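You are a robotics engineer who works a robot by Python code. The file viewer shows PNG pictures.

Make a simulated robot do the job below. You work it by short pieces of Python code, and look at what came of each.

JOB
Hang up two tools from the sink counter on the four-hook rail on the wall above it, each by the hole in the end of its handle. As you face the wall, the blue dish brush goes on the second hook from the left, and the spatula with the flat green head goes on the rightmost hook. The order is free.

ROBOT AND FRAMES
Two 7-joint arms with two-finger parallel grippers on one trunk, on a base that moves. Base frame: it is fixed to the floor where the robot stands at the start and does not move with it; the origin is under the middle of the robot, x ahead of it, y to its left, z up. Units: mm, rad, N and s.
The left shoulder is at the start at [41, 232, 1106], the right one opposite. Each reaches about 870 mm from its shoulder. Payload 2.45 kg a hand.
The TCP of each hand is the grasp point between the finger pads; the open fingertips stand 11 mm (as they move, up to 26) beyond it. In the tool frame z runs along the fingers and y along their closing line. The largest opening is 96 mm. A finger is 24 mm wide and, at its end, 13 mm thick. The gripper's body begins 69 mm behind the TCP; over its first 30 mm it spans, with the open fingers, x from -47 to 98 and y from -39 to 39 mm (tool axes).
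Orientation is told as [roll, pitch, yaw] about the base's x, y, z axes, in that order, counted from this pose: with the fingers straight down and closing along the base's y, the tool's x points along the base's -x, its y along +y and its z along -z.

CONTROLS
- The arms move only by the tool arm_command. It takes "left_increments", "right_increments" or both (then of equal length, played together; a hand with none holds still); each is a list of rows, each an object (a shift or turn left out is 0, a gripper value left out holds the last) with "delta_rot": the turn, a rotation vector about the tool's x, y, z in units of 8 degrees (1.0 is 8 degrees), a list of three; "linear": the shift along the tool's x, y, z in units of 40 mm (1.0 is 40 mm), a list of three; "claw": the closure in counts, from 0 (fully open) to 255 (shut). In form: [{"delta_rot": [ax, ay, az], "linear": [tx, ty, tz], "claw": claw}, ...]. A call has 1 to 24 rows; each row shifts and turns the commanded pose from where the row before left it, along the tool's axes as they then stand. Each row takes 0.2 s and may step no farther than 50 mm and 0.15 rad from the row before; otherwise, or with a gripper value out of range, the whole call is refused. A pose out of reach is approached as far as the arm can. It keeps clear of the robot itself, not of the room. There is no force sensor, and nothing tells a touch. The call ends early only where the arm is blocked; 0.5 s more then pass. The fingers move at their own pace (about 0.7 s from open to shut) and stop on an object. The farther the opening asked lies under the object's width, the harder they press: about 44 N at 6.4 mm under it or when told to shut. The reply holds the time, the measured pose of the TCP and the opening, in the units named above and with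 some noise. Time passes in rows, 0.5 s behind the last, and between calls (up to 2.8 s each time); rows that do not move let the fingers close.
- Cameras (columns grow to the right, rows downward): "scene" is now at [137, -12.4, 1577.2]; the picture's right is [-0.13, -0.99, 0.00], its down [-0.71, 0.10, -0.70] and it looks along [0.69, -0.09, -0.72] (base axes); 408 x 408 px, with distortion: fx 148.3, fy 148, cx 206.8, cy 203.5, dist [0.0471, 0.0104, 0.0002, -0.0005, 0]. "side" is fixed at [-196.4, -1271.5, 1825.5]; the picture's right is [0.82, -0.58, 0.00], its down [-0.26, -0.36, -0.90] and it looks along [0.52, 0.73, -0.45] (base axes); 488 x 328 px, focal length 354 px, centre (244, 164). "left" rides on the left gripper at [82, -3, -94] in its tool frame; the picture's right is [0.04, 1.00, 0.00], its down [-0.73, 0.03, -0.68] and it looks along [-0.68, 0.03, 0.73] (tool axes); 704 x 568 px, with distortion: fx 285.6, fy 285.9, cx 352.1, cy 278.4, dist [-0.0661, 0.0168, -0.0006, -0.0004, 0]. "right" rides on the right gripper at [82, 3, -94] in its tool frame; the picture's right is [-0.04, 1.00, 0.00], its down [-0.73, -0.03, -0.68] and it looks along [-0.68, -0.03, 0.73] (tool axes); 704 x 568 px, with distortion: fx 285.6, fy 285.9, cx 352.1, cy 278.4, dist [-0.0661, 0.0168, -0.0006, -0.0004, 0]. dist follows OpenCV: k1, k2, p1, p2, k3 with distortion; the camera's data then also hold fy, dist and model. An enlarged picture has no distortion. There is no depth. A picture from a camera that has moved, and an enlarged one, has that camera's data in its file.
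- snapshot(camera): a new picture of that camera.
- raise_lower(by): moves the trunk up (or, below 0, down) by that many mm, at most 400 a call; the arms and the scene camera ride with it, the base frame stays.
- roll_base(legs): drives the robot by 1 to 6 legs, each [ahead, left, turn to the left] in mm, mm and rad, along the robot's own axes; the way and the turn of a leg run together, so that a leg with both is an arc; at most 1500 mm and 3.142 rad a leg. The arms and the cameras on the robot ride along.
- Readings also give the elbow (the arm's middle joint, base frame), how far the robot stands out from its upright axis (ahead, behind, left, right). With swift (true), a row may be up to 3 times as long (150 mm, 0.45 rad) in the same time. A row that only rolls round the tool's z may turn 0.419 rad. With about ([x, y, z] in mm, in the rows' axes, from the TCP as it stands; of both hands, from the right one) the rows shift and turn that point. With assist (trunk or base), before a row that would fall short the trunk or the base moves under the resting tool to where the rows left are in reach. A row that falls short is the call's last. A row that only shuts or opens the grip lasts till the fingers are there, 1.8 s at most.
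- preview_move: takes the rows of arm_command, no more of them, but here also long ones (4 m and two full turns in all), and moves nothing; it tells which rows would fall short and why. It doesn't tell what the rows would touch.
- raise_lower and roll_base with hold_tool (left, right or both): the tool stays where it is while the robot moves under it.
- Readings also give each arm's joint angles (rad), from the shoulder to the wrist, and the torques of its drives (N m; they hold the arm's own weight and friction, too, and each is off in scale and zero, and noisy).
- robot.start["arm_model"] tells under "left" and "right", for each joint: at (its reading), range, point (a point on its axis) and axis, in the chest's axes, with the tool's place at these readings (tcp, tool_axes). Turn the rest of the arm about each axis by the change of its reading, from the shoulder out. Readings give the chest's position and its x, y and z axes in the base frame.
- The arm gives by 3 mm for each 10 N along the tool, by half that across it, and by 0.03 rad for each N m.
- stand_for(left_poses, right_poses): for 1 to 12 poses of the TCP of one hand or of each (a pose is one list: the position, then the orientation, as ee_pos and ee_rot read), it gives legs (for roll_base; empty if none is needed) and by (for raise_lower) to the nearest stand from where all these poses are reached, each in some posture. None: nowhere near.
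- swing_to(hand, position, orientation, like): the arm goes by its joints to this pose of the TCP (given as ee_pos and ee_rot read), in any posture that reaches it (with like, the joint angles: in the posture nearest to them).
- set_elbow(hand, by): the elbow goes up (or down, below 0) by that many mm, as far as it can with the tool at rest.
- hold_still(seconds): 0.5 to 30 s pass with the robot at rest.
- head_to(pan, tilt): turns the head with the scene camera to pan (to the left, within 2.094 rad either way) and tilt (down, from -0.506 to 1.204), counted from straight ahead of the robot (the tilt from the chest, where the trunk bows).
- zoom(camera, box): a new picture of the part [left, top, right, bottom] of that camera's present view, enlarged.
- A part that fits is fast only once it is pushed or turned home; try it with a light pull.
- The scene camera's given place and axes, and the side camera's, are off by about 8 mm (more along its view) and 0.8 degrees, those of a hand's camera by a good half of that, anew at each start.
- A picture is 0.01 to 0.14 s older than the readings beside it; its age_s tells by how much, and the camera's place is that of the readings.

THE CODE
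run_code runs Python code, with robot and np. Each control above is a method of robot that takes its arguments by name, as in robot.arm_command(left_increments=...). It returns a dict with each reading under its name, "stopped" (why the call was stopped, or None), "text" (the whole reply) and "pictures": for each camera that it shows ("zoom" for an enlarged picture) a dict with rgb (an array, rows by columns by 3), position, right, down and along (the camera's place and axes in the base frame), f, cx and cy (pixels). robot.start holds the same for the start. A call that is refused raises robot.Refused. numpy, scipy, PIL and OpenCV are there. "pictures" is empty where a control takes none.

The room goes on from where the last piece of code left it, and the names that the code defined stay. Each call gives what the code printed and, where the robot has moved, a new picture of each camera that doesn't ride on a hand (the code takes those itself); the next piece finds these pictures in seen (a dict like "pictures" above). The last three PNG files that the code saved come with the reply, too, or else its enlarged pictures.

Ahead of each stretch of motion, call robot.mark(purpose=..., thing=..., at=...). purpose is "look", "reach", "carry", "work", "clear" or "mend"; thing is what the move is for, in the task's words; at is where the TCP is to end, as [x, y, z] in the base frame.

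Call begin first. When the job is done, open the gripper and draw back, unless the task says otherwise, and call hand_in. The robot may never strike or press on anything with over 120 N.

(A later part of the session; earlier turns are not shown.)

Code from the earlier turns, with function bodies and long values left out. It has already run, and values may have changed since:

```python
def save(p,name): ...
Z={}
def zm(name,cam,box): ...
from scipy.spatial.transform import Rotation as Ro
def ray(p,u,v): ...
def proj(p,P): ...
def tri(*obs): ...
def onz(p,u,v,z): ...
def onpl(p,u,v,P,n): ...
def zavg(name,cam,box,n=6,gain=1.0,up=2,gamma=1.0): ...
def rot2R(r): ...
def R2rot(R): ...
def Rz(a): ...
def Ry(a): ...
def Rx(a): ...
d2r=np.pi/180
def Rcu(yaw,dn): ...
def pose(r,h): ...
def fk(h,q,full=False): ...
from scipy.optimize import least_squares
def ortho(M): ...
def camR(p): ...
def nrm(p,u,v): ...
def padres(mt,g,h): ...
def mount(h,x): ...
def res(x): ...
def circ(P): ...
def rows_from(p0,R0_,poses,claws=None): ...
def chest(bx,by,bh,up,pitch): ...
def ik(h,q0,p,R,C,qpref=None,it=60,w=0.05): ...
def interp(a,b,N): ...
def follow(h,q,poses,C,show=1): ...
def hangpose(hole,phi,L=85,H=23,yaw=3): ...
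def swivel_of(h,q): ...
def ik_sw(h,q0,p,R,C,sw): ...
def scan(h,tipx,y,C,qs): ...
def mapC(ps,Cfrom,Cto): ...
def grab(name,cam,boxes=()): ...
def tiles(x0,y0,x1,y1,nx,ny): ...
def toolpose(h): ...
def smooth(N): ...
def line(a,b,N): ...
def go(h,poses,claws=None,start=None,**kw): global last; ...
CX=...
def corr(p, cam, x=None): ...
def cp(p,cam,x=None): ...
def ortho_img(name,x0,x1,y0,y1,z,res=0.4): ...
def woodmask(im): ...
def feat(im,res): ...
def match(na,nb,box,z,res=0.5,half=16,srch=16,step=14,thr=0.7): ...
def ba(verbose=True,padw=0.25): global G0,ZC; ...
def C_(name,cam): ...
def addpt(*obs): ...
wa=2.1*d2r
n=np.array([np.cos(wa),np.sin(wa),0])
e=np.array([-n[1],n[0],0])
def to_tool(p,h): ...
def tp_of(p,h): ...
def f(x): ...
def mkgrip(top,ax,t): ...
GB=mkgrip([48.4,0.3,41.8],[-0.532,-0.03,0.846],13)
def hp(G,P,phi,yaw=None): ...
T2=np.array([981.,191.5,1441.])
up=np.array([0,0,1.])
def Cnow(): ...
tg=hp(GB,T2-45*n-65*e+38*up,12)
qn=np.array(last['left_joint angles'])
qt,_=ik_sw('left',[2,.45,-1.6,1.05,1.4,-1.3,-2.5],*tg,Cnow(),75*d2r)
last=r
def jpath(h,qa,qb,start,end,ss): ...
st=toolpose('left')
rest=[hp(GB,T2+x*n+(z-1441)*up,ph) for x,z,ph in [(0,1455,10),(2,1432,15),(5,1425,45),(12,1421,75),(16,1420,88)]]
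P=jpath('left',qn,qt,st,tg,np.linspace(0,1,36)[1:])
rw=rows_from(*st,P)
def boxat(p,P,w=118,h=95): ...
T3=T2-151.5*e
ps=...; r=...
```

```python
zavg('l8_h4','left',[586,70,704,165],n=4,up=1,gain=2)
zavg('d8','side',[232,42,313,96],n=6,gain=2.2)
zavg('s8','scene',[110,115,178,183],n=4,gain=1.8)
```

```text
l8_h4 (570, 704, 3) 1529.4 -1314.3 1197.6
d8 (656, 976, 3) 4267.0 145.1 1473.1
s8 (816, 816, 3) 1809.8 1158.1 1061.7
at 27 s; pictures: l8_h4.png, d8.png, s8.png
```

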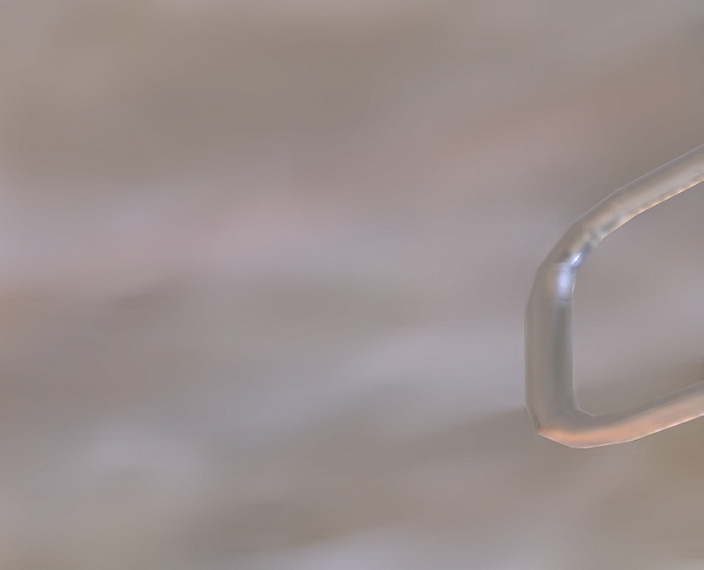

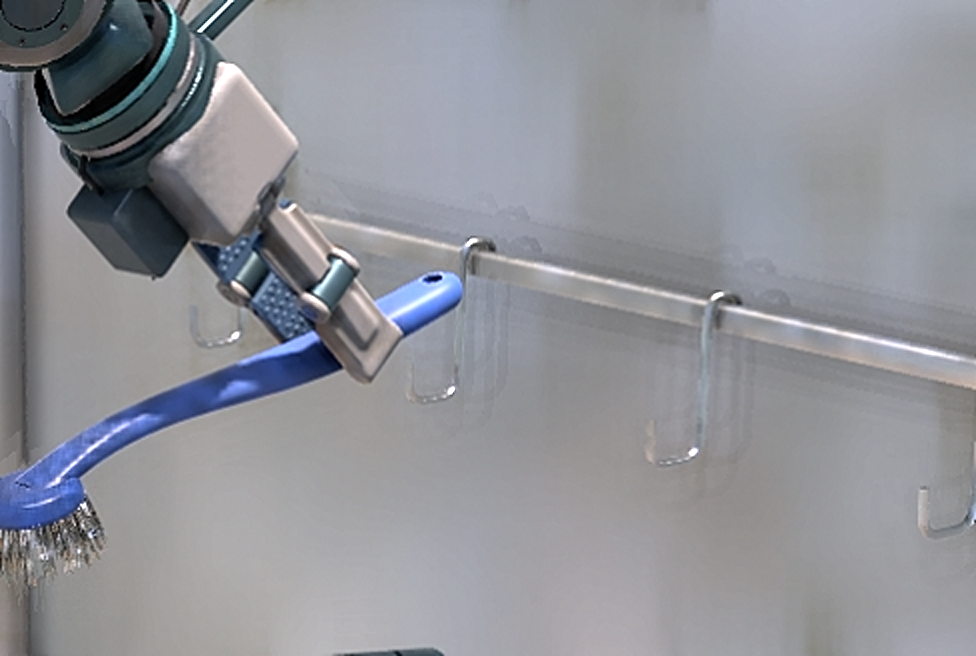

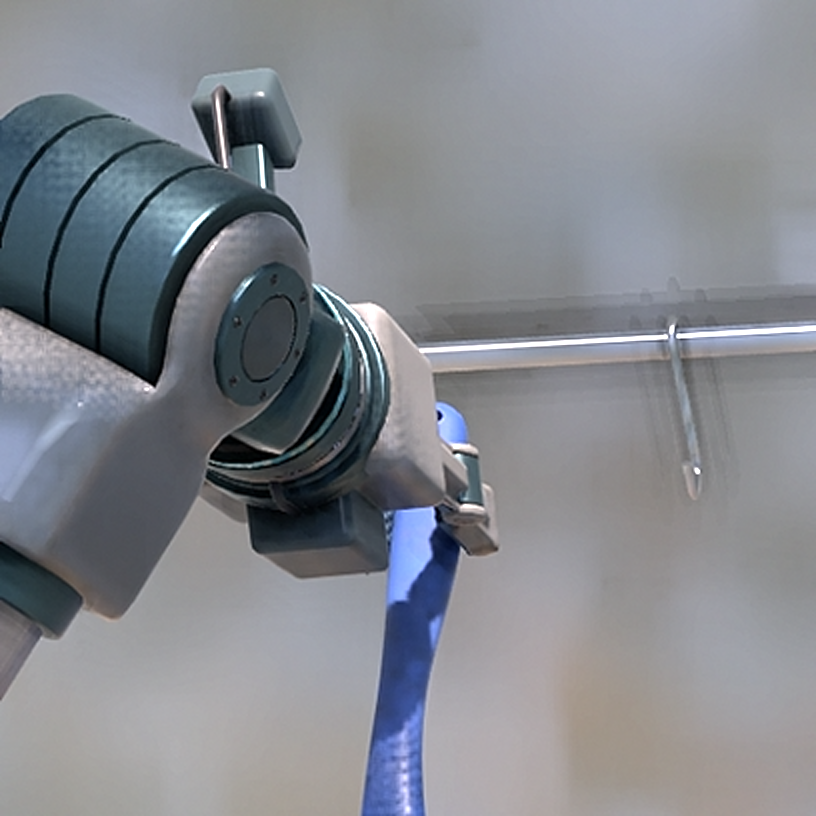

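```python
cl=lambda nme: C_(nme,'left')
T3m,er=tri((cl('l7_h3'),261,390),(cl('l8_h3'),384,403)); print('T3',T3m,er)
# equal spacing, one level
def f(x):
    T=x[:3]; ee=np.array([-np.sin(x[3]),np.cos(x[3]),0]); out=[]
    for nme,k,uv in [('l8_h1',1,(5,306)),('l8_h2',0,(332,372)),('l8_h3',-1,(384,403)),('l7_h3',-1,(261,390))]:
        out+=list((proj(cl(nme),T+k*x[4]*ee)-uv)*(0.3 if nme[1]=='7' else 1))
    return out
s=least_squares(f,[981,191,1441,wa,151]); print(s.x,s.fun)
T2m=s.x[:3].copy(); SP=s.x[4]
p8,R8=toolpose('left'); hole=p8+R8@GB['top']; print('hole',hole)
sd=C_('d8','side'); print('side: hole',proj(sd,hole),'seen',(433,278),'T3',proj(sd,T2m-SP*e),'seen',(651,422),'T4',proj(sd,T2m-2*SP*e),'seen',(923,487),'T1',proj(sd,T2m+SP*e),(194,305))
sc=C_('s8','scene'); print('scene: hole',proj(sc,hole),'seen',(437,414),'T3',proj(sc,T2m-SP*e),'seen',(686,466))
def prof(nme,k,pts):
    T=T2m+k*SP*e; return np.array([[(P-T)@n,P[2]-T[2]] for P in [onpl(cl(nme),u,v,T,e) for u,v in pts]])
inner=prof('l7_h3',-1,[(274,380),(190,316),(176,301),(169,285),(173,270),(228,237),(248,231),(280,236),(304,247),(650,472)])
outer=prof('l7_h3',-1,[(248,400),(160,337),(136,311),(130,279),(147,251),(210,211),(247,200),(295,205),(337,226),(690,448)])
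print(np.c_[inner,outer,(inner+outer)/2])
print(prof('l8_h1',1,[(5,306),(100,355),(180,385),(205,385),(222,350),(228,250),(218,205),(180,150),(20,28)]))
print(prof('l8_h4',-2,[(700,401),(620,426),(580,430),(552,415),(549,310),(557,270),(600,222),(700,165)]))
```

```text
T3 [ 980.635   38.027 1439.579] [0.3, 0.3]
[ 974.49   187.709 1439.764    0.04   149.969] [ 0.386 -0.31  -0.846  0.676  0.051 -0.714 -0.91   1.442]
hole [ 936.998  125.556 1485.262]
side: hole [429.151 289.237] seen (433, 278) T3 [643.492 425.168] seen (651, 422) T4 [913.998 494.256] seen (923, 487) T1 [191.631 309.762] (194, 305)
scene: hole [435.15  420.436] seen (437, 414) T3 [687.713 464.657] seen (686, 466)
[[  4.054  -0.366  -1.255  -0.132   1.399  -0.249]
 [  4.743 -11.55   -1.289 -11.36    1.727 -11.455]
 [  5.494 -13.92   -0.044 -15.432   2.725 -14.676]
 [  7.127 -15.983   3.976 -19.089   5.552 -17.536]
 [  9.78  -17.271   9.938 -20.941   9.859 -19.106]
 [ 20.623 -17.161  22.871 -21.116  21.747 -19.138]
 [ 23.685 -16.488  28.618 -19.86   26.152 -18.174]
 [ 26.25  -13.885  32.911 -16.149  29.58  -15.017]
 [ 26.996 -11.206  33.871 -11.208  30.434 -11.207]
 [ 27.049  29.064  34.279  29.592  30.664  29.328]]
[[ -0.482   0.027]
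 [  0.131  -7.977]
 [  1.929 -15.3  ]
 [  3.563 -17.658]
 [  8.612 -19.047]
 [ 20.217 -18.911]
 [ 24.45  -17.621]
 [ 27.505 -13.669]
 [ 28.152   0.571]]
[[  0.822  -4.84 ]
 [  1.773 -12.171]
 [  3.379 -16.048]
 [  6.883 -18.832]
 [ 20.91  -18.983]
 [ 25.669 -18.111]
 [ 29.07  -13.779]
 [ 29.728  -4.467]]
at 27 s; pictures: none, as the robot has not moved
```

```python
wa=0.039; n=np.array([np.cos(wa),np.sin(wa),0]); e=np.array([-n[1],n[0],0])
def aim(G,h,T,phi,c):
    cam=mount(h,CX[h])[0]; d=G['mid']-cam; d/=np.linalg.norm(d); a=-G['F'][:,2]
    Q=G['mid']+d*(G['t']/2+c)/(d@a); R=hp(G,T,phi)[1]
    return T-R@Q,R
tg=aim(GB,'left',T2m,8,8); st=toolpose('left'); print(tg[0],st[0])
P=line(st,tg,7); P=[(p+up*10*np.sin(np.pi*s),R) for (p,R),s in zip(P,smooth(7))]
robot.mark(purpose='carry',thing='blue dish brush',at=[float(a) for a in tg[0]])
go('left',P)
ps=grab('L9','left'); save(ps[0],'L9.png')
zavg('l9','left',[305,45,423,140],n=3,up=1,gain=1.6)
zavg('d9','side',[232,42,313,96],n=6,gain=2.2)
```

```text
[ 903.122  186.502 1460.642] [ 873.203  123.402 1481.33 ]
stopped None t 29.5 pos [ 901.847  188.734 1459.732] read [903.2, 187.6, 1461.5] err [-1.275  2.232 -0.91 ] [ 0.002 -0.002 -0.002] gap 25.2 q [1.881, 0.318, -1.225, 0.632, 1.203, -1.382, -2.848] chest [165.9, -89.8, 1363.6]
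l9 (570, 704, 3) 1582.5 282.2 1346.5
d9 (656, 976, 3) 4267.0 145.1 1473.1
at 30 s; pictures: scene, side, L9.png, l9.png, d9.png
```

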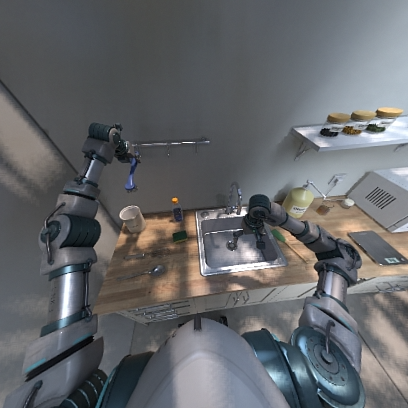

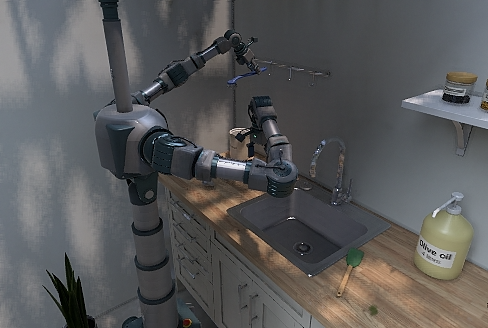

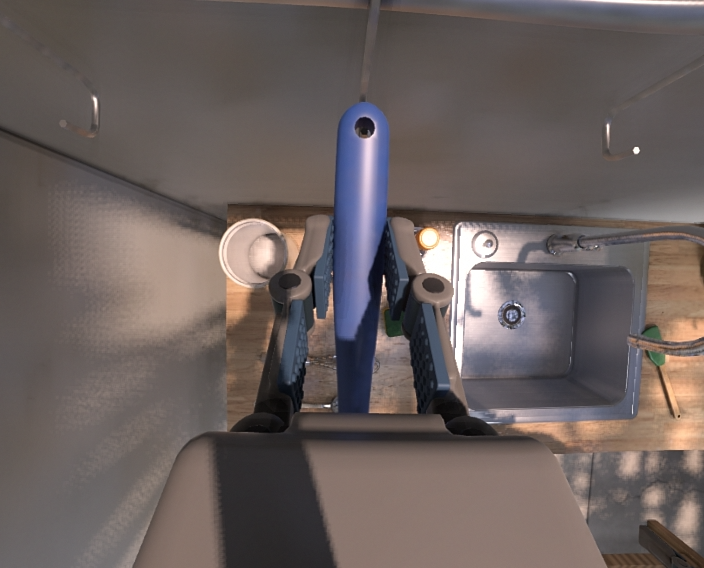

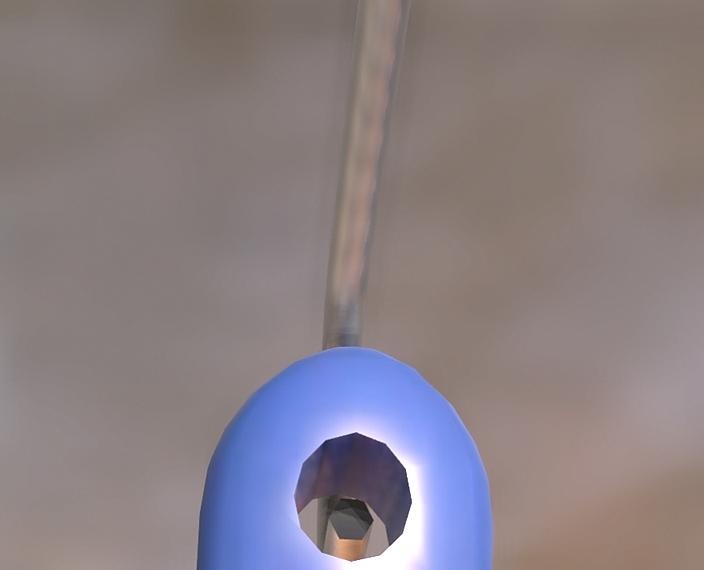

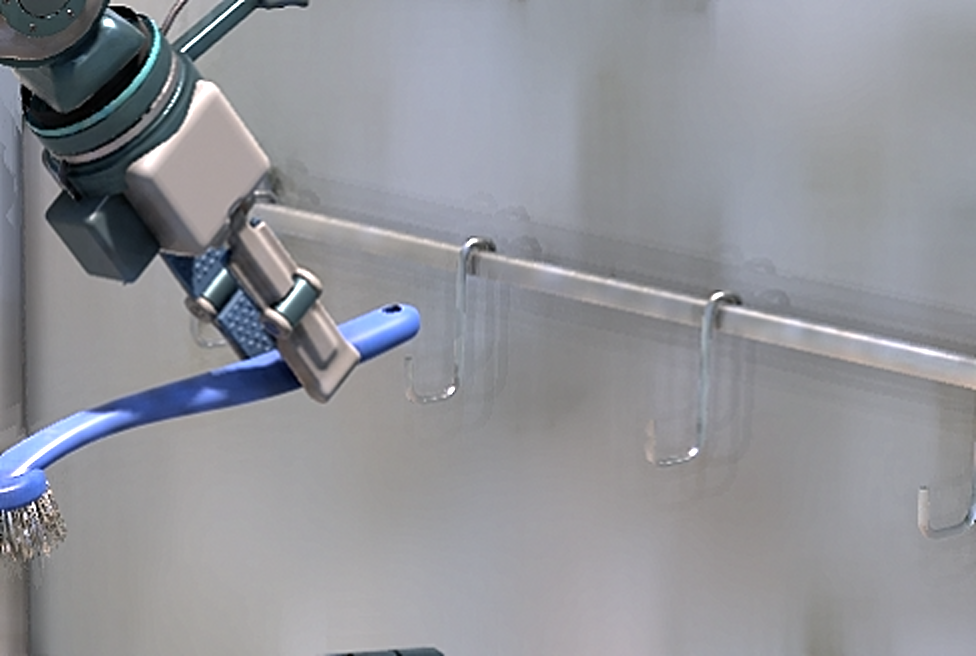

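```python
zavg('l9_h1','left',[20,75,138,170],n=3,up=1,gain=2)
zavg('l9_h3','left',[570,95,688,190],n=3,up=1,gain=2)
p9,R9=toolpose('left'); hole=p9+R9@GB['top']
o,d=ray(cl('l9'),350,519); sd=C_('d9','side'); h0=proj(sd,hole); print('seen rel',np.array([409-393,357-309]))
for k in range(154,168,2):
    Q=o+d*k; print(k,Q,proj(sd,Q)-h0,'in hole frame',GB['F'].T@(R9.T@(Q-p9)-GB['mid']),'px width of 4mm',4/((Q-o)@cl('l9')['along'])*1582.5)
print('T2m',T2m,np.linalg.norm(T2m-o),proj(cl('l9'),T2m),proj(cl('l9'),hole))
```

```text
l9_h1 (570, 704, 3) 1529.4 1897.4 1165.7
l9_h3 (570, 704, 3) 1516.3 -1205.2 1047.8
seen rel [16 48]
154 [ 971.82   189.603 1443.367] [11.556 35.836] in hole frame [ 3.727 -1.189 -9.956] px width of 4mm 46.41769441202989
156 [ 972.69   189.503 1441.568] [13.186 39.846] in hole frame [  4.33   -1.325 -11.858] px width of 4mm 45.82259576572184
158 [ 973.56   189.402 1439.77 ] [14.813 43.851] in hole frame [  4.934  -1.461 -13.76 ] px width of 4mm 45.24256290792785
160 [ 974.429  189.302 1437.972] [16.438 47.852] in hole frame [  5.537  -1.597 -15.662] px width of 4mm 44.677030871578786
162 [ 975.299  189.202 1436.174] [18.061 51.847] in hole frame [  6.14   -1.734 -17.564] px width of 4mm 44.12546258921357
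164 [ 976.169  189.102 1434.375] [19.683 55.837] in hole frame [  6.743  -1.87  -19.466] px width of 4mm 43.58734719178416
166 [ 977.038  189.001 1432.577] [21.302 59.822] in hole frame [  7.346  -2.006 -21.368] px width of 4mm 43.06219843043739
T2m [ 974.49   187.709 1439.764] 158.50636559303285 [369.738 510.028] [350.672 497.985]
at 30 s; pictures: l9_h1.png, l9_h3.png
```

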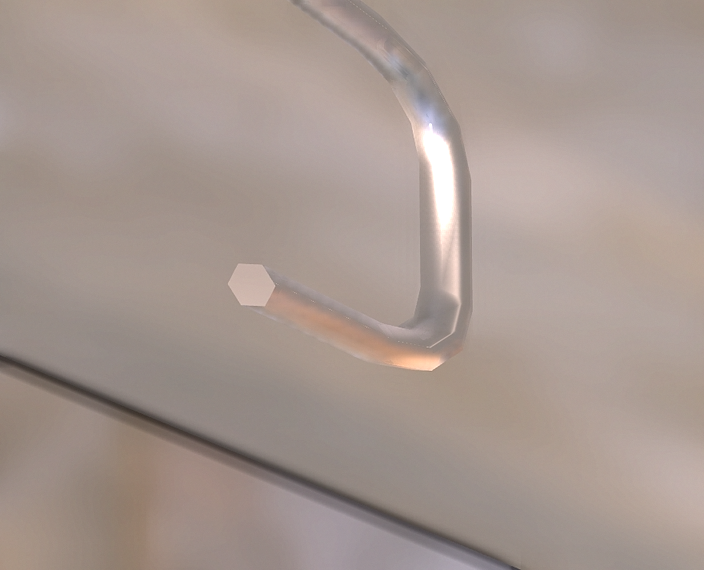

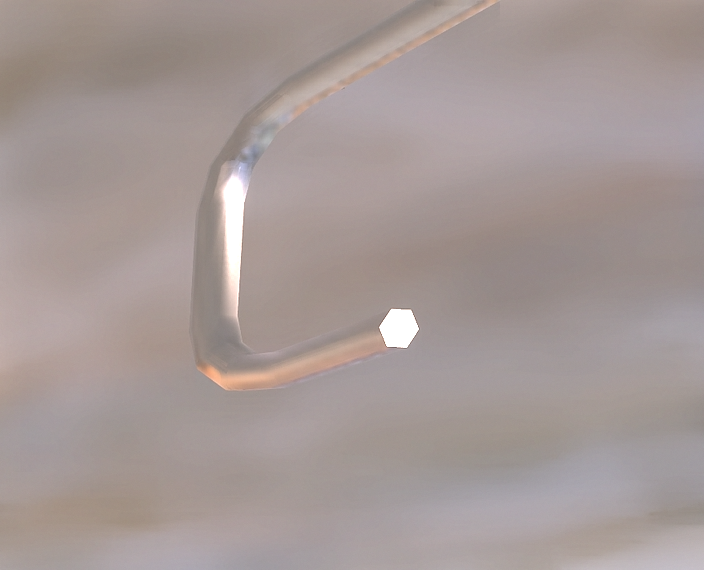

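```python
def wire():
    pts=[np.array([0.,0.])]; a0=4*d2r; c=np.array([8.7,-11.1]); Rb=8
    A=c+Rb*np.array([-np.cos(a0),-np.sin(a0)])
    W=[np.linspace([0,0],A,60),np.array([c+Rb*np.array([-np.cos(a),-np.sin(a)]) for a in np.linspace(a0,np.pi/2,60)]),np.linspace([8.7,-19.1],[21.5,-19.1],60),
       np.array([[21.5,-11.1]+Rb*np.array([np.sin(a),-np.cos(a)]) for a in np.linspace(0,np.pi/2,60)]),np.linspace([29.5,-11.1],[29.5,30],60)]
    return np.vstack(W)
WI=wire()
def clear(P,phi,t,D):
    f=np.array([np.cos(phi*d2r),np.sin(phi*d2r)]); u=np.array([-f[1],f[0]]); x=(WI-P)@f; y=(WI-P)@u
    dy=np.maximum(np.abs(y)-t/2,0)
    d1=np.hypot(np.maximum(np.maximum(D/2-x,x-D/2-6),0),dy); d2=np.hypot(np.maximum(x+D/2,0),dy)
    return min(d1.min(),d2.min())-2
def bendpath(t,D):
    out={}; c=np.array([8.7,-11.1])
    for phi in (10,15,20,25,30,35,40,45,50,55,60,65,70,75,80,85):
        f=np.array([np.cos(phi*d2r),np.sin(phi*d2r)]); best=max(((clear(c-f*r,phi,t,D),r) for r in np.arange(4,10,0.05)))
        out[phi]=c-f*best[1]; print(phi,out[phi],round(best[0],2))
    return out
BP=bendpath(13,8.7)
CMD=tg   # last commanded pose
def shift(pose_,G,d): return pose_[0]+pose_[1]@G['F']@np.array(d,float),pose_[1]
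P=[shift(CMD,GB,d) for d in [(3,-1,-2.5),(5.4,-1.6,-6),(5.5,-1.6,-9.5),(5.5,-1.6,-13.5),(5.4,-1.6,-18.5)]]
robot.mark(purpose='carry',thing='blue dish brush',at=[float(a) for a in P[-1][0]])
go('left',P,start=CMD); CMD=P[-1]; print(last['left_joint torques'])
ps=grab('L10','left')
zavg('l10','left',[305,65,423,160],n=3,up=1,gain=1.6)
zavg('d10','side',[232,42,313,96],n=6,gain=2.2)
```

```text
10 [  3.628 -11.994] -0.54
15 [  3.677 -12.446] -0.5
20 [  3.767 -12.896] -0.41
25 [  3.851 -13.361] -0.31
30 [  3.98  -13.825] -0.2
35 [  4.113 -14.312] -0.05
40 [  4.295 -14.796] 0.1
45 [  4.493 -15.307] 0.27
50 [  4.908 -15.62 ] 0.22
55 [  5.431 -15.769] 0.05
60 [  5.925 -15.906] -0.1
65 [  6.397 -16.039] -0.24
70 [  6.887 -16.08 ] -0.35
75 [  7.341 -16.171] -0.45
80 [  7.806 -16.172] -0.51
85 [  8.251 -16.23 ] -0.55
stopped None t 30.9 pos [ 911.441  184.97  1442.135] read [912.0, 185.3, 1443.3] err [ 0.341 -0.242 -0.938] [ 0.002 -0.002 -0.002] gap 25.2 q [1.852, 0.309, -1.223, 0.62, 1.192, -1.353, -2.852] chest [166.1, -89.9, 1363.6]
[25.01, 0.41, 4.09, 1.63, -0.2, 0.94, -0.09]
l10 (570, 704, 3) 1603.0 281.8 1240.5
d10 (656, 976, 3) 4267.0 145.1 1473.1
at 31 s; pictures: scene, side, l10.png, d10.png
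```

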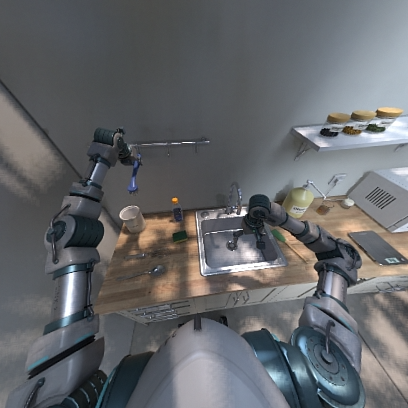

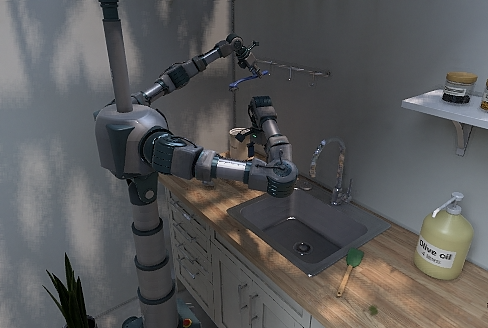

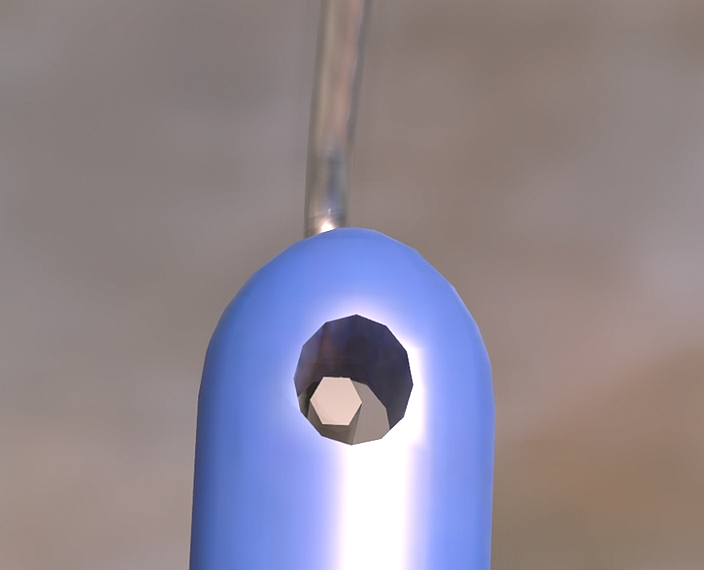

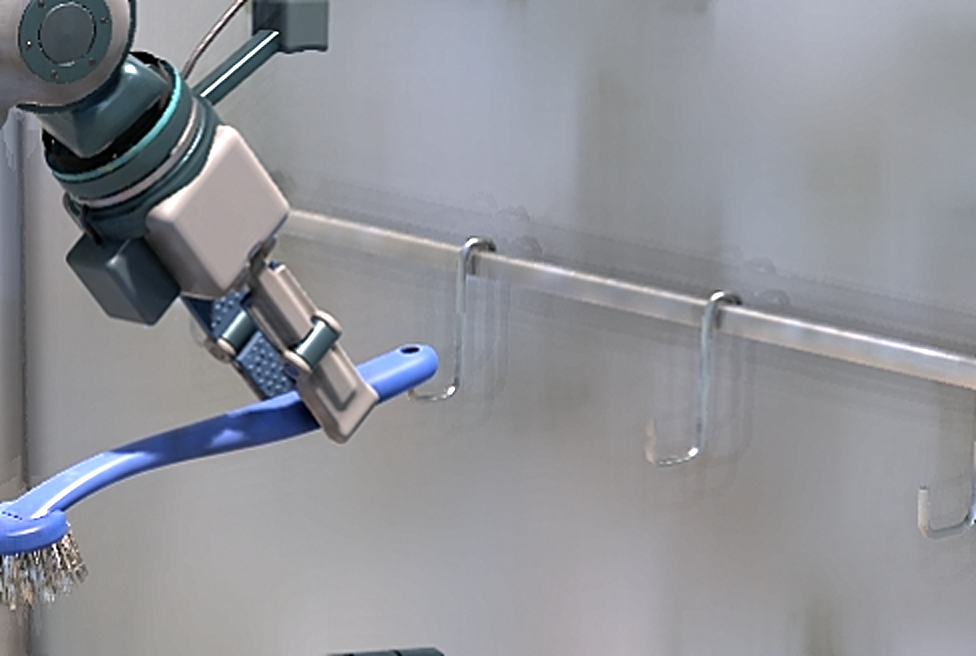

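```python
def ridge(t,D):
    c=np.array([8.7,-11.1]); sta=[(np.array([0.2,z]),np.array([1.,0])) for z in (-3,-6,-9)]
    for a in (0,15,30,45,60,75,90):
        f=np.array([np.cos(a*d2r),np.sin(a*d2r)]); sta.append((c-8*f,f))
    sta+=[(np.array([x,-19.1]),np.array([0,1.])) for x in (11,13,15)]
    out=[]
    for P0,f in sta:
        b=max((clear(P0+f*r,ph,t,D),r,ph) for r in np.arange(-1,3,0.1) for ph in range(0,92,2))
        out.append((P0+f*b[1],b[2])); print(np.round(P0+f*b[1],1),b[2],round(b[0],2))
    return out
RB=ridge(13,8.7)
def tip_in_hole(G,h,p,u,v,rng):
    o,d=ray(to_tool(p,h),u,v); return G['F'].T@(o+d*rng-G['mid'])
for rng in (139,141,143): print(rng,tip_in_hole(GB,'left',Z['l10'],336,401,rng),4*1603/(rng*(ray(Z['l10'],336,401)[1]@Z['l10']['along'])))
print(proj(sd,T2m+[0,0,6])-proj(sd,T2m))
```

```text
[ 0.2 -3. ] 4 2.28
[ 0.4 -6. ] 4 2.27
[ 0.8 -9. ] 10 1.67
[  1.5 -11.1] 20 1.12
[  2.4 -12.8] 30 0.63
[  3.4 -14.2] 38 0.39
[  4.5 -15.3] 46 0.32
[  5.6 -16.4] 54 0.39
[  7.  -17.3] 62 0.59
[  8.7 -18.2] 72 1.03
[ 11.  -18.8] 82 1.66
[ 13. -19.] 88 2.1
[ 15.  -19.1] 90 2.34
139 [-0.739  0.946  4.253] 52.095317319370665
141 [-0.135  0.826  2.35 ] 51.356376648173914
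143 [0.469 0.706 0.447] 50.63810564610156
[  0.343 -14.072]
at 31 s; pictures: none, as the robot has not moved
```

```python
Tc=CMD[0]+CMD[1]@(GB['mid']+GB['F']@np.array([-0.5,0.9,3.5])); print(Tc)
def onhook(G,T,s,z,phi): return hp(G,T+s*n+z*up,phi)
seg=[(0.5,-6.5,8),(0.9,-9,11),(1.3,-10.5,16),(1.8,-11.7,22),(2.3,-12.7,28),(3.0,-13.7,34),(3.7,-14.6,40),(4.4,-15.2,45)]
P=[onhook(GB,Tc,*a) for a in seg]
robot.mark(purpose='carry',thing='blue dish brush',at=[float(a) for a in P[-1][0]])
go('left',P,start=CMD); CMD=P[-1]; print(last['left_joint torques'])
ps=grab('L11','left'); save(ps[0],'L11.png')
zavg('l11','left',[305,65,423,160],n=3,up=1,gain=1.6)
zavg('d11','side',[232,42,313,96],n=6,gain=2.2)
```

```text
[ 974.907  188.014 1439.319]
stopped None t 32.8 pos [ 924.85   188.113 1392.329] read [923.8, 186.5, 1391.8] err [1.621 1.527 1.527] [-0.003 -0.001 -0.005] gap 25.2 q [1.536, 0.668, -1.285, 1.365, 0.517, -0.799, -2.159] chest [166.7, -87.5, 1365.7]
[21.33, 0.92, 6.79, 2.59, 0.05, 0.28, -0.09]
l11 (570, 704, 3) 1603.0 281.8 1240.5
d11 (656, 976, 3) 4267.0 145.1 1473.1
at 33 s; pictures: scene, side, L11.png, l11.png, d11.png
```

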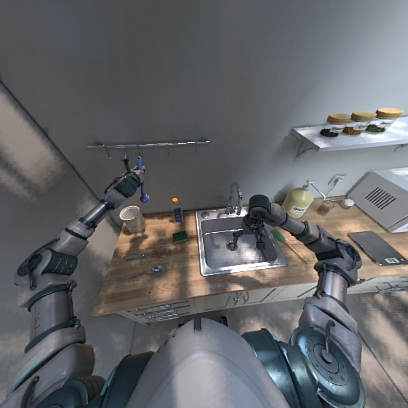

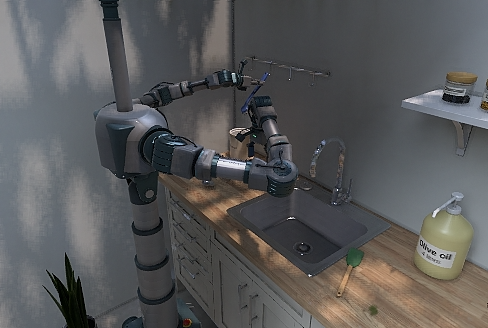

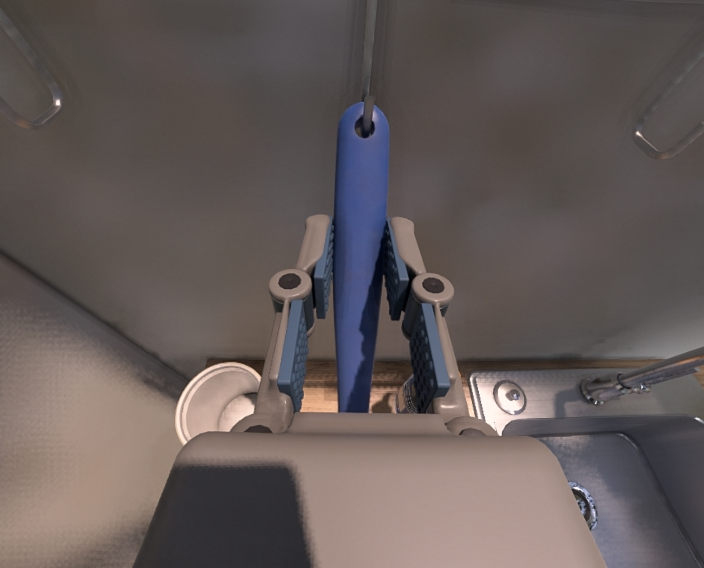

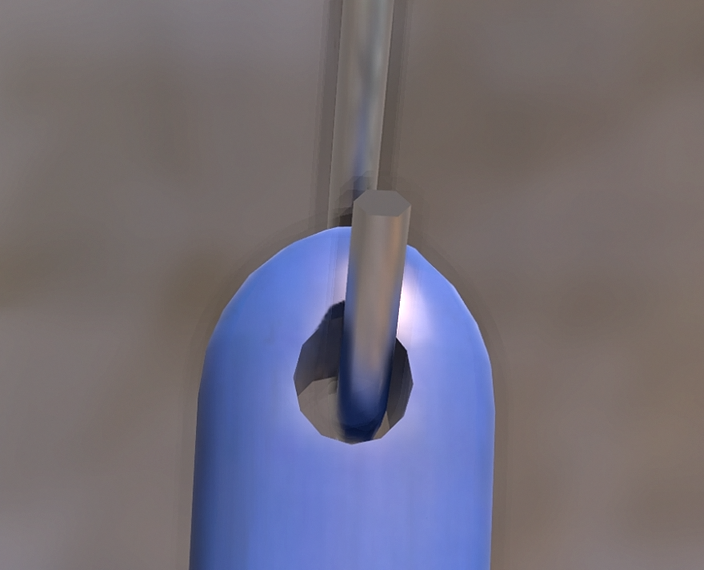

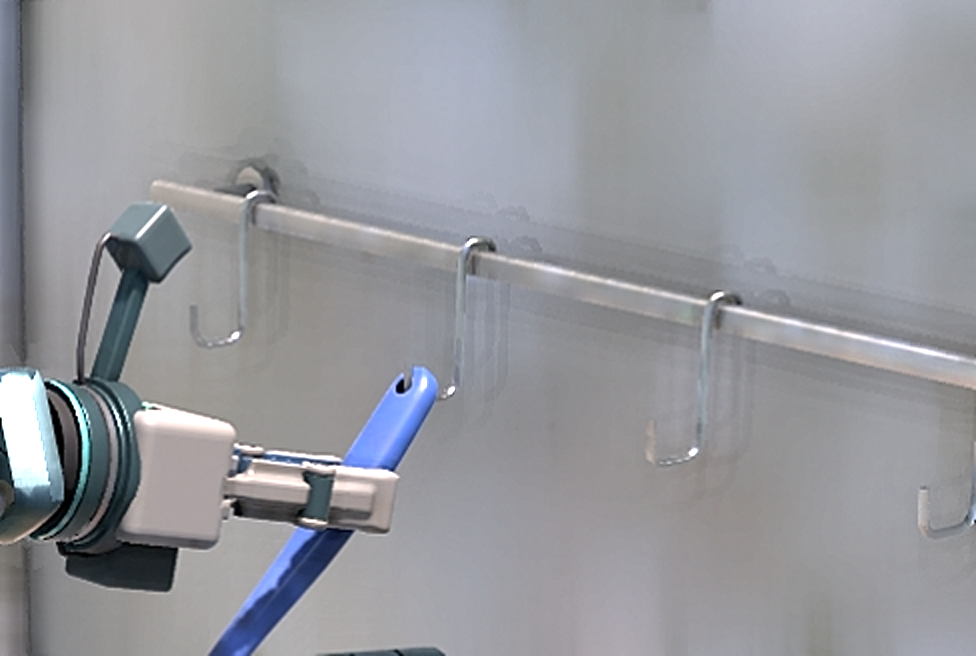

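```python
W=Rz(wa)@Ry(-45*d2r)
for rng in (131,133,135,137):
    q=tip_in_hole(GB,'left',Z['l11'],382,203,rng); rel=-(W@q)
    print(rng,q,'hole rel tip s,y,z',round(rel@n,1),round(rel@e,1),round(rel[2],1),4*1603/(rng*(ray(Z['l11'],382,203)[1]@Z['l11']['along'])),'side',proj(sd,T2m+rel+W@[0,0,6.5])-proj(sd,T2m))
print('side seen',402-409,385-357)
```

```text
131 [ 8.193 -0.956 16.232] hole rel tip s,y,z 5.7 1.0 -17.3 58.38676149016798 side [-0.244 28.885]
133 [ 8.97  -1.113 14.396] hole rel tip s,y,z 3.8 1.1 -16.5 57.508765076782 side [-3.685 27.647]
135 [ 9.747 -1.269 12.56 ] hole rel tip s,y,z 2.0 1.3 -15.8 56.65678337194078 side [-7.13  26.407]
137 [10.524 -1.426 10.724] hole rel tip s,y,z 0.1 1.4 -15.0 55.829677045343104 side [-10.58   25.165]
side seen -7 28
at 33 s; pictures: none, as the robot has not moved
```

```python
dT=0.7*n-1.2*e+0.8*up
seg=[(5.1,-15.9,50),(5.9,-16.6,56),(7,-17.3,62),(8,-17.9,68),(9.2,-18.4,74),(10.8,-18.9,80),(12.6,-19.6,84.5),(14,-20.5,87)]
P=[onhook(GB,Tc+dT*min(1,(i+1)/2),*a) for i,a in enumerate(seg)]
robot.mark(purpose='carry',thing='blue dish brush',at=[float(a) for a in P[-1][0]])
go('left',P,start=CMD); CMD=P[-1]; print(last['left_joint torques'])
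ps=grab('L12','left'); save(ps[0],'L12.png')
zavg('l12','left',[305,65,423,160],n=3,up=1,gain=1.6)
zavg('d12','side',[232,50,313,104],n=6,gain=2.2)
```

```text
stopped None t 34.7 pos [ 967.481  186.549 1361.189] read [968.7, 186.7, 1360.2] err [-2.76  -0.67   3.865] [-0.006 -0.007 -0.011] gap 24.9 q [1.143, 0.367, -0.887, 0.887, -1.628, -0.499, -0.668] chest [164.4, -88.1, 1363.7]
[20.49, 0.54, 2.17, 3.85, -0.06, 0.48, -0.17]
l12 (570, 704, 3) 1603.0 281.8 1240.5
d12 (656, 976, 3) 4267.0 145.1 1376.7
at 35 s; pictures: scene, side, L12.png, l12.png, d12.png
```

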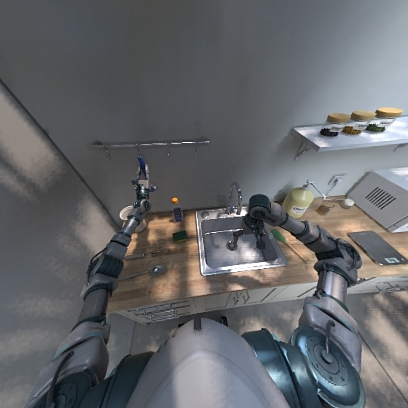

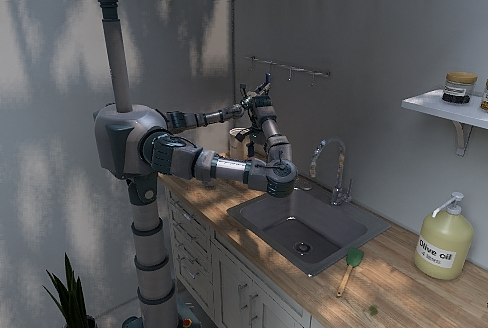

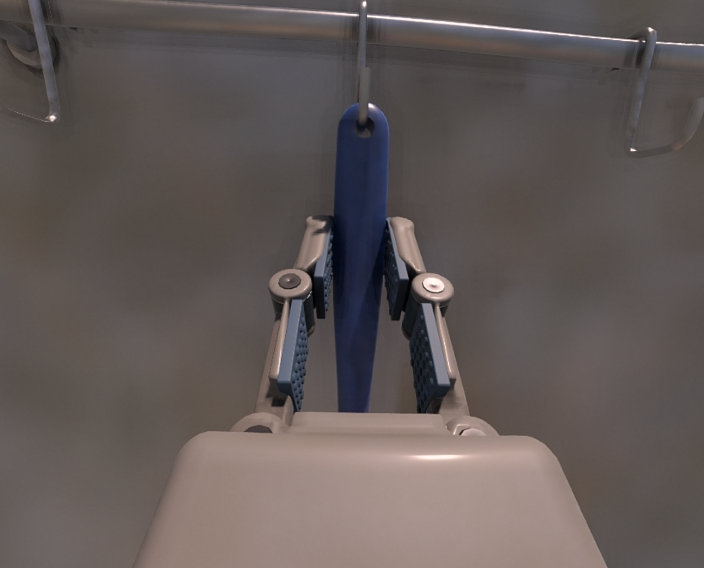

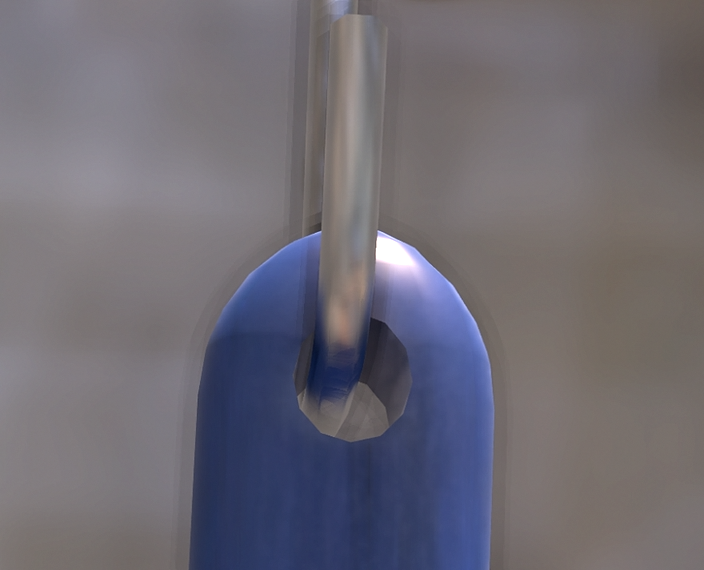

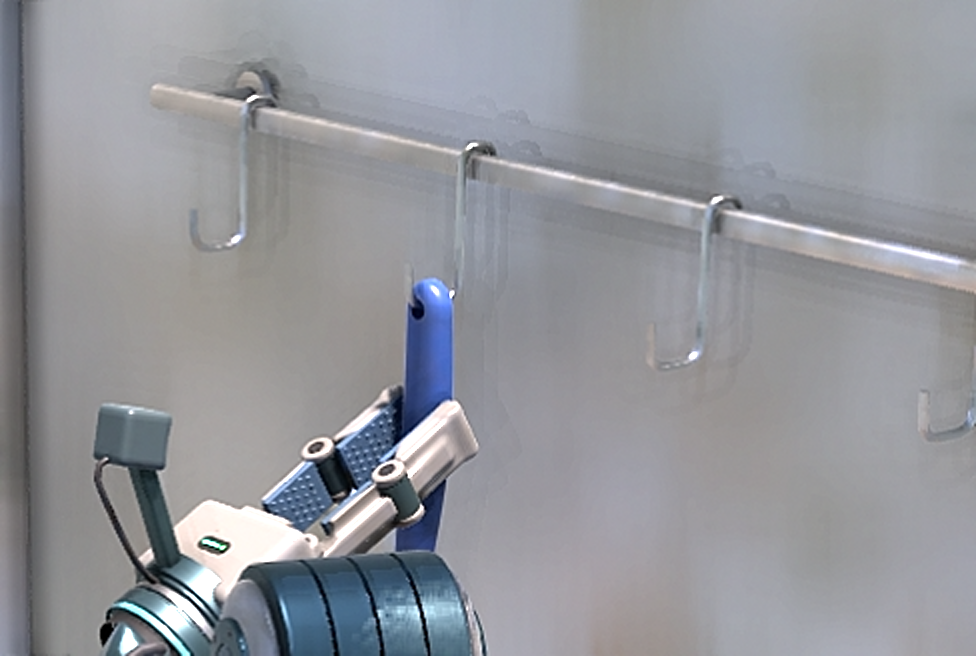

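```python
pe=CMD[0]-CMD[1][:,2]*130+up*15
robot.mark(purpose='clear',thing='blue dish brush',at=[float(a) for a in pe])
c0=(CMD[0]+np.array([-1.5,0,2.5]),CMD[1])
P=[c0,c0]+line(c0,(pe,CMD[1]),6)
go('left',P,claws=[175,110,80,50,20,0,0,0],start=CMD); CMDL=P[-1]; print(last['text'])
ps=grab('L13','left'); save(ps[0],'L13.png')
zavg('d13','side',[215,50,330,127],n=4,gain=2.0)
```

```text
stopped None t 37.5 pos [ 857.179  186.289 1308.747] read [857.1, 186.2, 1309.9] err [ 0.451  0.194 -0.226] [ 0.001 -0.003 -0.009] gap 95.7 q [0.768, 0.576, -0.735, 1.499, -1.326, -0.574, -1.126] chest [164.9, -88.0, 1363.6]
t: 37.5
left_ee_pos: [857.1, 186.2, 1309.9]
left_ee_rot: [-3.14, 1.061, 0.003]
left_finger_gap: 95.7
left_joint angles: [0.768, 0.576, -0.735, 1.499, -1.326, -0.574, -1.126]
left_joint torques: [20.0, 4.06, 6.29, 5.59, -0.39, -0.38, -0.15]
left_elbow: [387.1, 323.1, 1166.0]
right_ee_pos: [555.7, -308.1, 1248.0]
right_ee_rot: [-0.001, 0.004, 0.038]
right_finger_gap: 96.1
right_joint angles: [1.309, 0.913, -0.946, 2.131, -1.487, 2.007, -1.957]
right_joint torques: [14.29, 2.73, 7.86, -1.64, 0.23, 0.1, 0.02]
right_elbow: [424.0, -566.0, 1323.0]
left joints allow a turn about the tool's z of: [1.92, -4.189]
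trunk travel left (down, up): [-531.0, 35.0]
robot x, y, heading: [161.3, -82.4, 0.037]
stands out: [724.0, 307.0, 484.0, 566.0]
chest position: [164.9, -88.0, 1363.6]
chest axes: [[0.9992, 0.0385, -0.0047], [-0.0385, 0.9993, 0.0003], [0.0047, -0.0001, 1.0]]
head pan, tilt: [-0.133, 0.796]
d13 (656, 976, 3) 3005.4 246.7 969.3
at 38 s; pictures: scene, side, L13.png, d13.png
```

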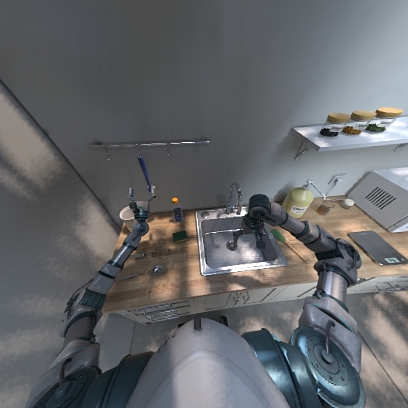

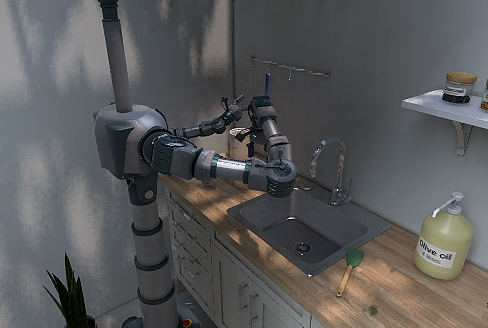

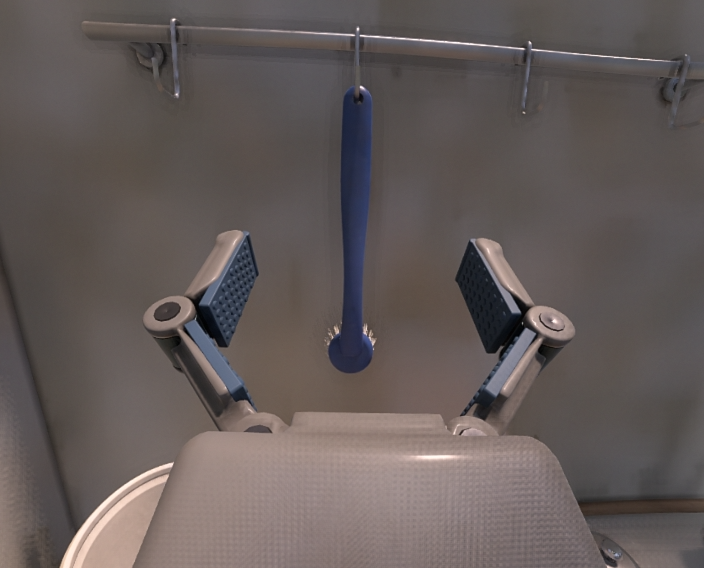

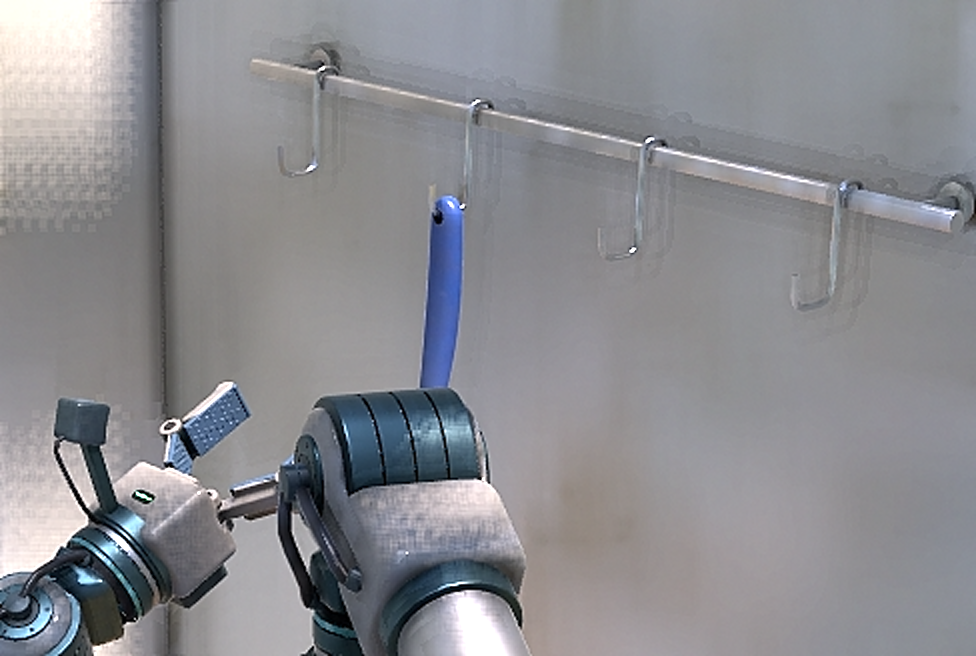

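```python
Cc=Cnow()
def Cshift(dy): return Cc[0]+dy*e,Cc[1]
Cpick,Chang=Cshift(-210),Cshift(115)
Hs=np.array([567,-746,916.]); hs=205*d2r; hdS=np.array([np.cos(hs),np.sin(hs),0])
gS=(np.r_[(Hs-75*hdS)[:2],935],Rcu(205,62))
GS=mkgrip([57.8,0,51],[-np.sin(28*d2r),0,np.cos(28*d2r)],8)
T4=T2m-300*e
qr=np.array(last['right_joint angles'])
for sw in (60,75,90,105):
    print('grasp',sw,*ik_sw('right',qr,*gS,Cpick,sw*d2r))
qa,_=ik_sw('right',qr,gS[0]+up*300,gS[1],Cpick,75*d2r); print('lifted',qa)
tgS=hp(GS,T4-45*n-50*e+35*up,15)
qb,_=ik_sw('right',[1.9,.4,-1.2,1,1.2,-1.4,-2.6],*tgS,Chang,72*d2r); print('prehang',qb)
stR=toolpose('right')
def Wp(h,q,C):
    T,Rt=fk(h,q); return C[0]+C[1]@T,C[1]@Rt
hang=[hp(GS,T4+s*n+z*up,ph) for s,z,ph in [(0,12,15),(2,-11,20),(4,-15,45),(8,-18,70),(14,-20,87)]]
for N in (8,12,16):
    fl=[Wp('right',qa+(qb-qa)*s,Cc) for s in np.linspace(0,1,N+1)]
    path=mapC([gS],Cpick,Cc)+fl+mapC(hang,Chang,Cc)
    print(N,robot.preview_move(right_increments=rows_from(*stR,path))['text'])
for s in np.linspace(0,1,11):
    T,Rt=Wp('right',qa+(qb-qa)*s,Chang); print(round(s,1),T.round(),'z',Rt[:,2].round(2),'hole',(T+Rt@GS['top']).round(),'head',(T+Rt@(GS['top']+GS['F']@[-250,0,0])).round())
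```

```text
grasp 60 [ 0.74   0.662 -0.738  1.072 -2.336  1.937 -3.38 ] 1.1368683772161603e-15
grasp 75 [ 0.871  0.742 -1.051  1.072 -2.087  1.826 -3.293] 1.3263464400855204e-15
grasp 90 [ 1.038  0.786 -1.395  1.072 -1.854  1.699 -3.239] 5.684341886080802e-16
grasp 105 [ 1.22   0.786 -1.752  1.072 -1.63   1.562 -3.215] 9.473903143468002e-16
lifted [ 1.434  0.938 -1.194  1.381 -1.696  2.304 -3.124]
prehang [ 1.852  0.457 -1.209  1.051  1.14  -1.481 -2.605]
8 right hand would fall short: row 1, 2, 3, 14, 15 (row 1: joint 7 at its end (1 is at the shoulder); short by 54.0 mm and 0.087 rad; another posture of the arm reaches the last pose; with assist the robot looks for a place from which the rows are in reach)
12 right hand would fall short: row 1, 2, 3, 4, 18, 19 (row 1: joint 7 at its end (1 is at the shoulder); short by 54.0 mm and 0.087 rad; another posture of the arm reaches the last pose; with assist the robot looks for a place from which the rows are in reach)
16 right hand would fall short: row 1, 2, 3, 4, 22, 23 (row 1: joint 7 at its end (1 is at the shoulder); short by 54.0 mm and 0.087 rad; another posture of the arm reaches the last pose; with assist the robot looks for a place from which the rows are in reach)
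0.0 [ 622. -390. 1235.] z [-0.43 -0.2  -0.88] hole [ 554. -421. 1217.] head [ 781. -316. 1217.]
0.1 [ 678. -292. 1238.] z [-0.2   0.2  -0.96] hole [ 617. -309. 1194.] head [ 833. -228. 1289.]
0.2 [ 725. -192. 1292.] z [-0.    0.61 -0.8 ] hole [ 673. -181. 1236.] head [ 872. -176. 1387.]
0.3 [ 766. -119. 1385.] z [ 0.17  0.88 -0.44] hole [ 722.  -76. 1337.] head [ 902. -171. 1484.]
0.4 [ 806.  -90. 1491.] z [ 0.35  0.94 -0.03] hole [ 772.  -24. 1469.] head [ 926. -203. 1550.]
0.5 [ 848. -103. 1580.] z [0.54 0.79 0.3 ] hole [ 828.  -30. 1592.] head [ 945. -249. 1569.]
0.6 [ 891. -141. 1628.] z [0.74 0.52 0.43] hole [ 890.  -77. 1671.] head [ 949. -283. 1542.]
0.7 [ 926. -180. 1628.] z [0.92 0.24 0.32] hole [ 950. -136. 1686.] head [ 930. -288. 1488.]
0.8 [ 940. -200. 1587.] z [1.   0.05 0.01] hole [ 989. -177. 1642.] head [ 879. -261. 1434.]
0.9 [ 921. -193. 1528.] z [ 0.93 -0.   -0.38] hole [ 990. -184. 1562.] head [ 799. -216. 1404.]
1.0 [ 865. -167. 1477.] z [ 0.68  0.03 -0.73] hole [ 942. -164. 1479.] head [ 701. -173. 1414.]
at 38 s; pictures: scene, side
```

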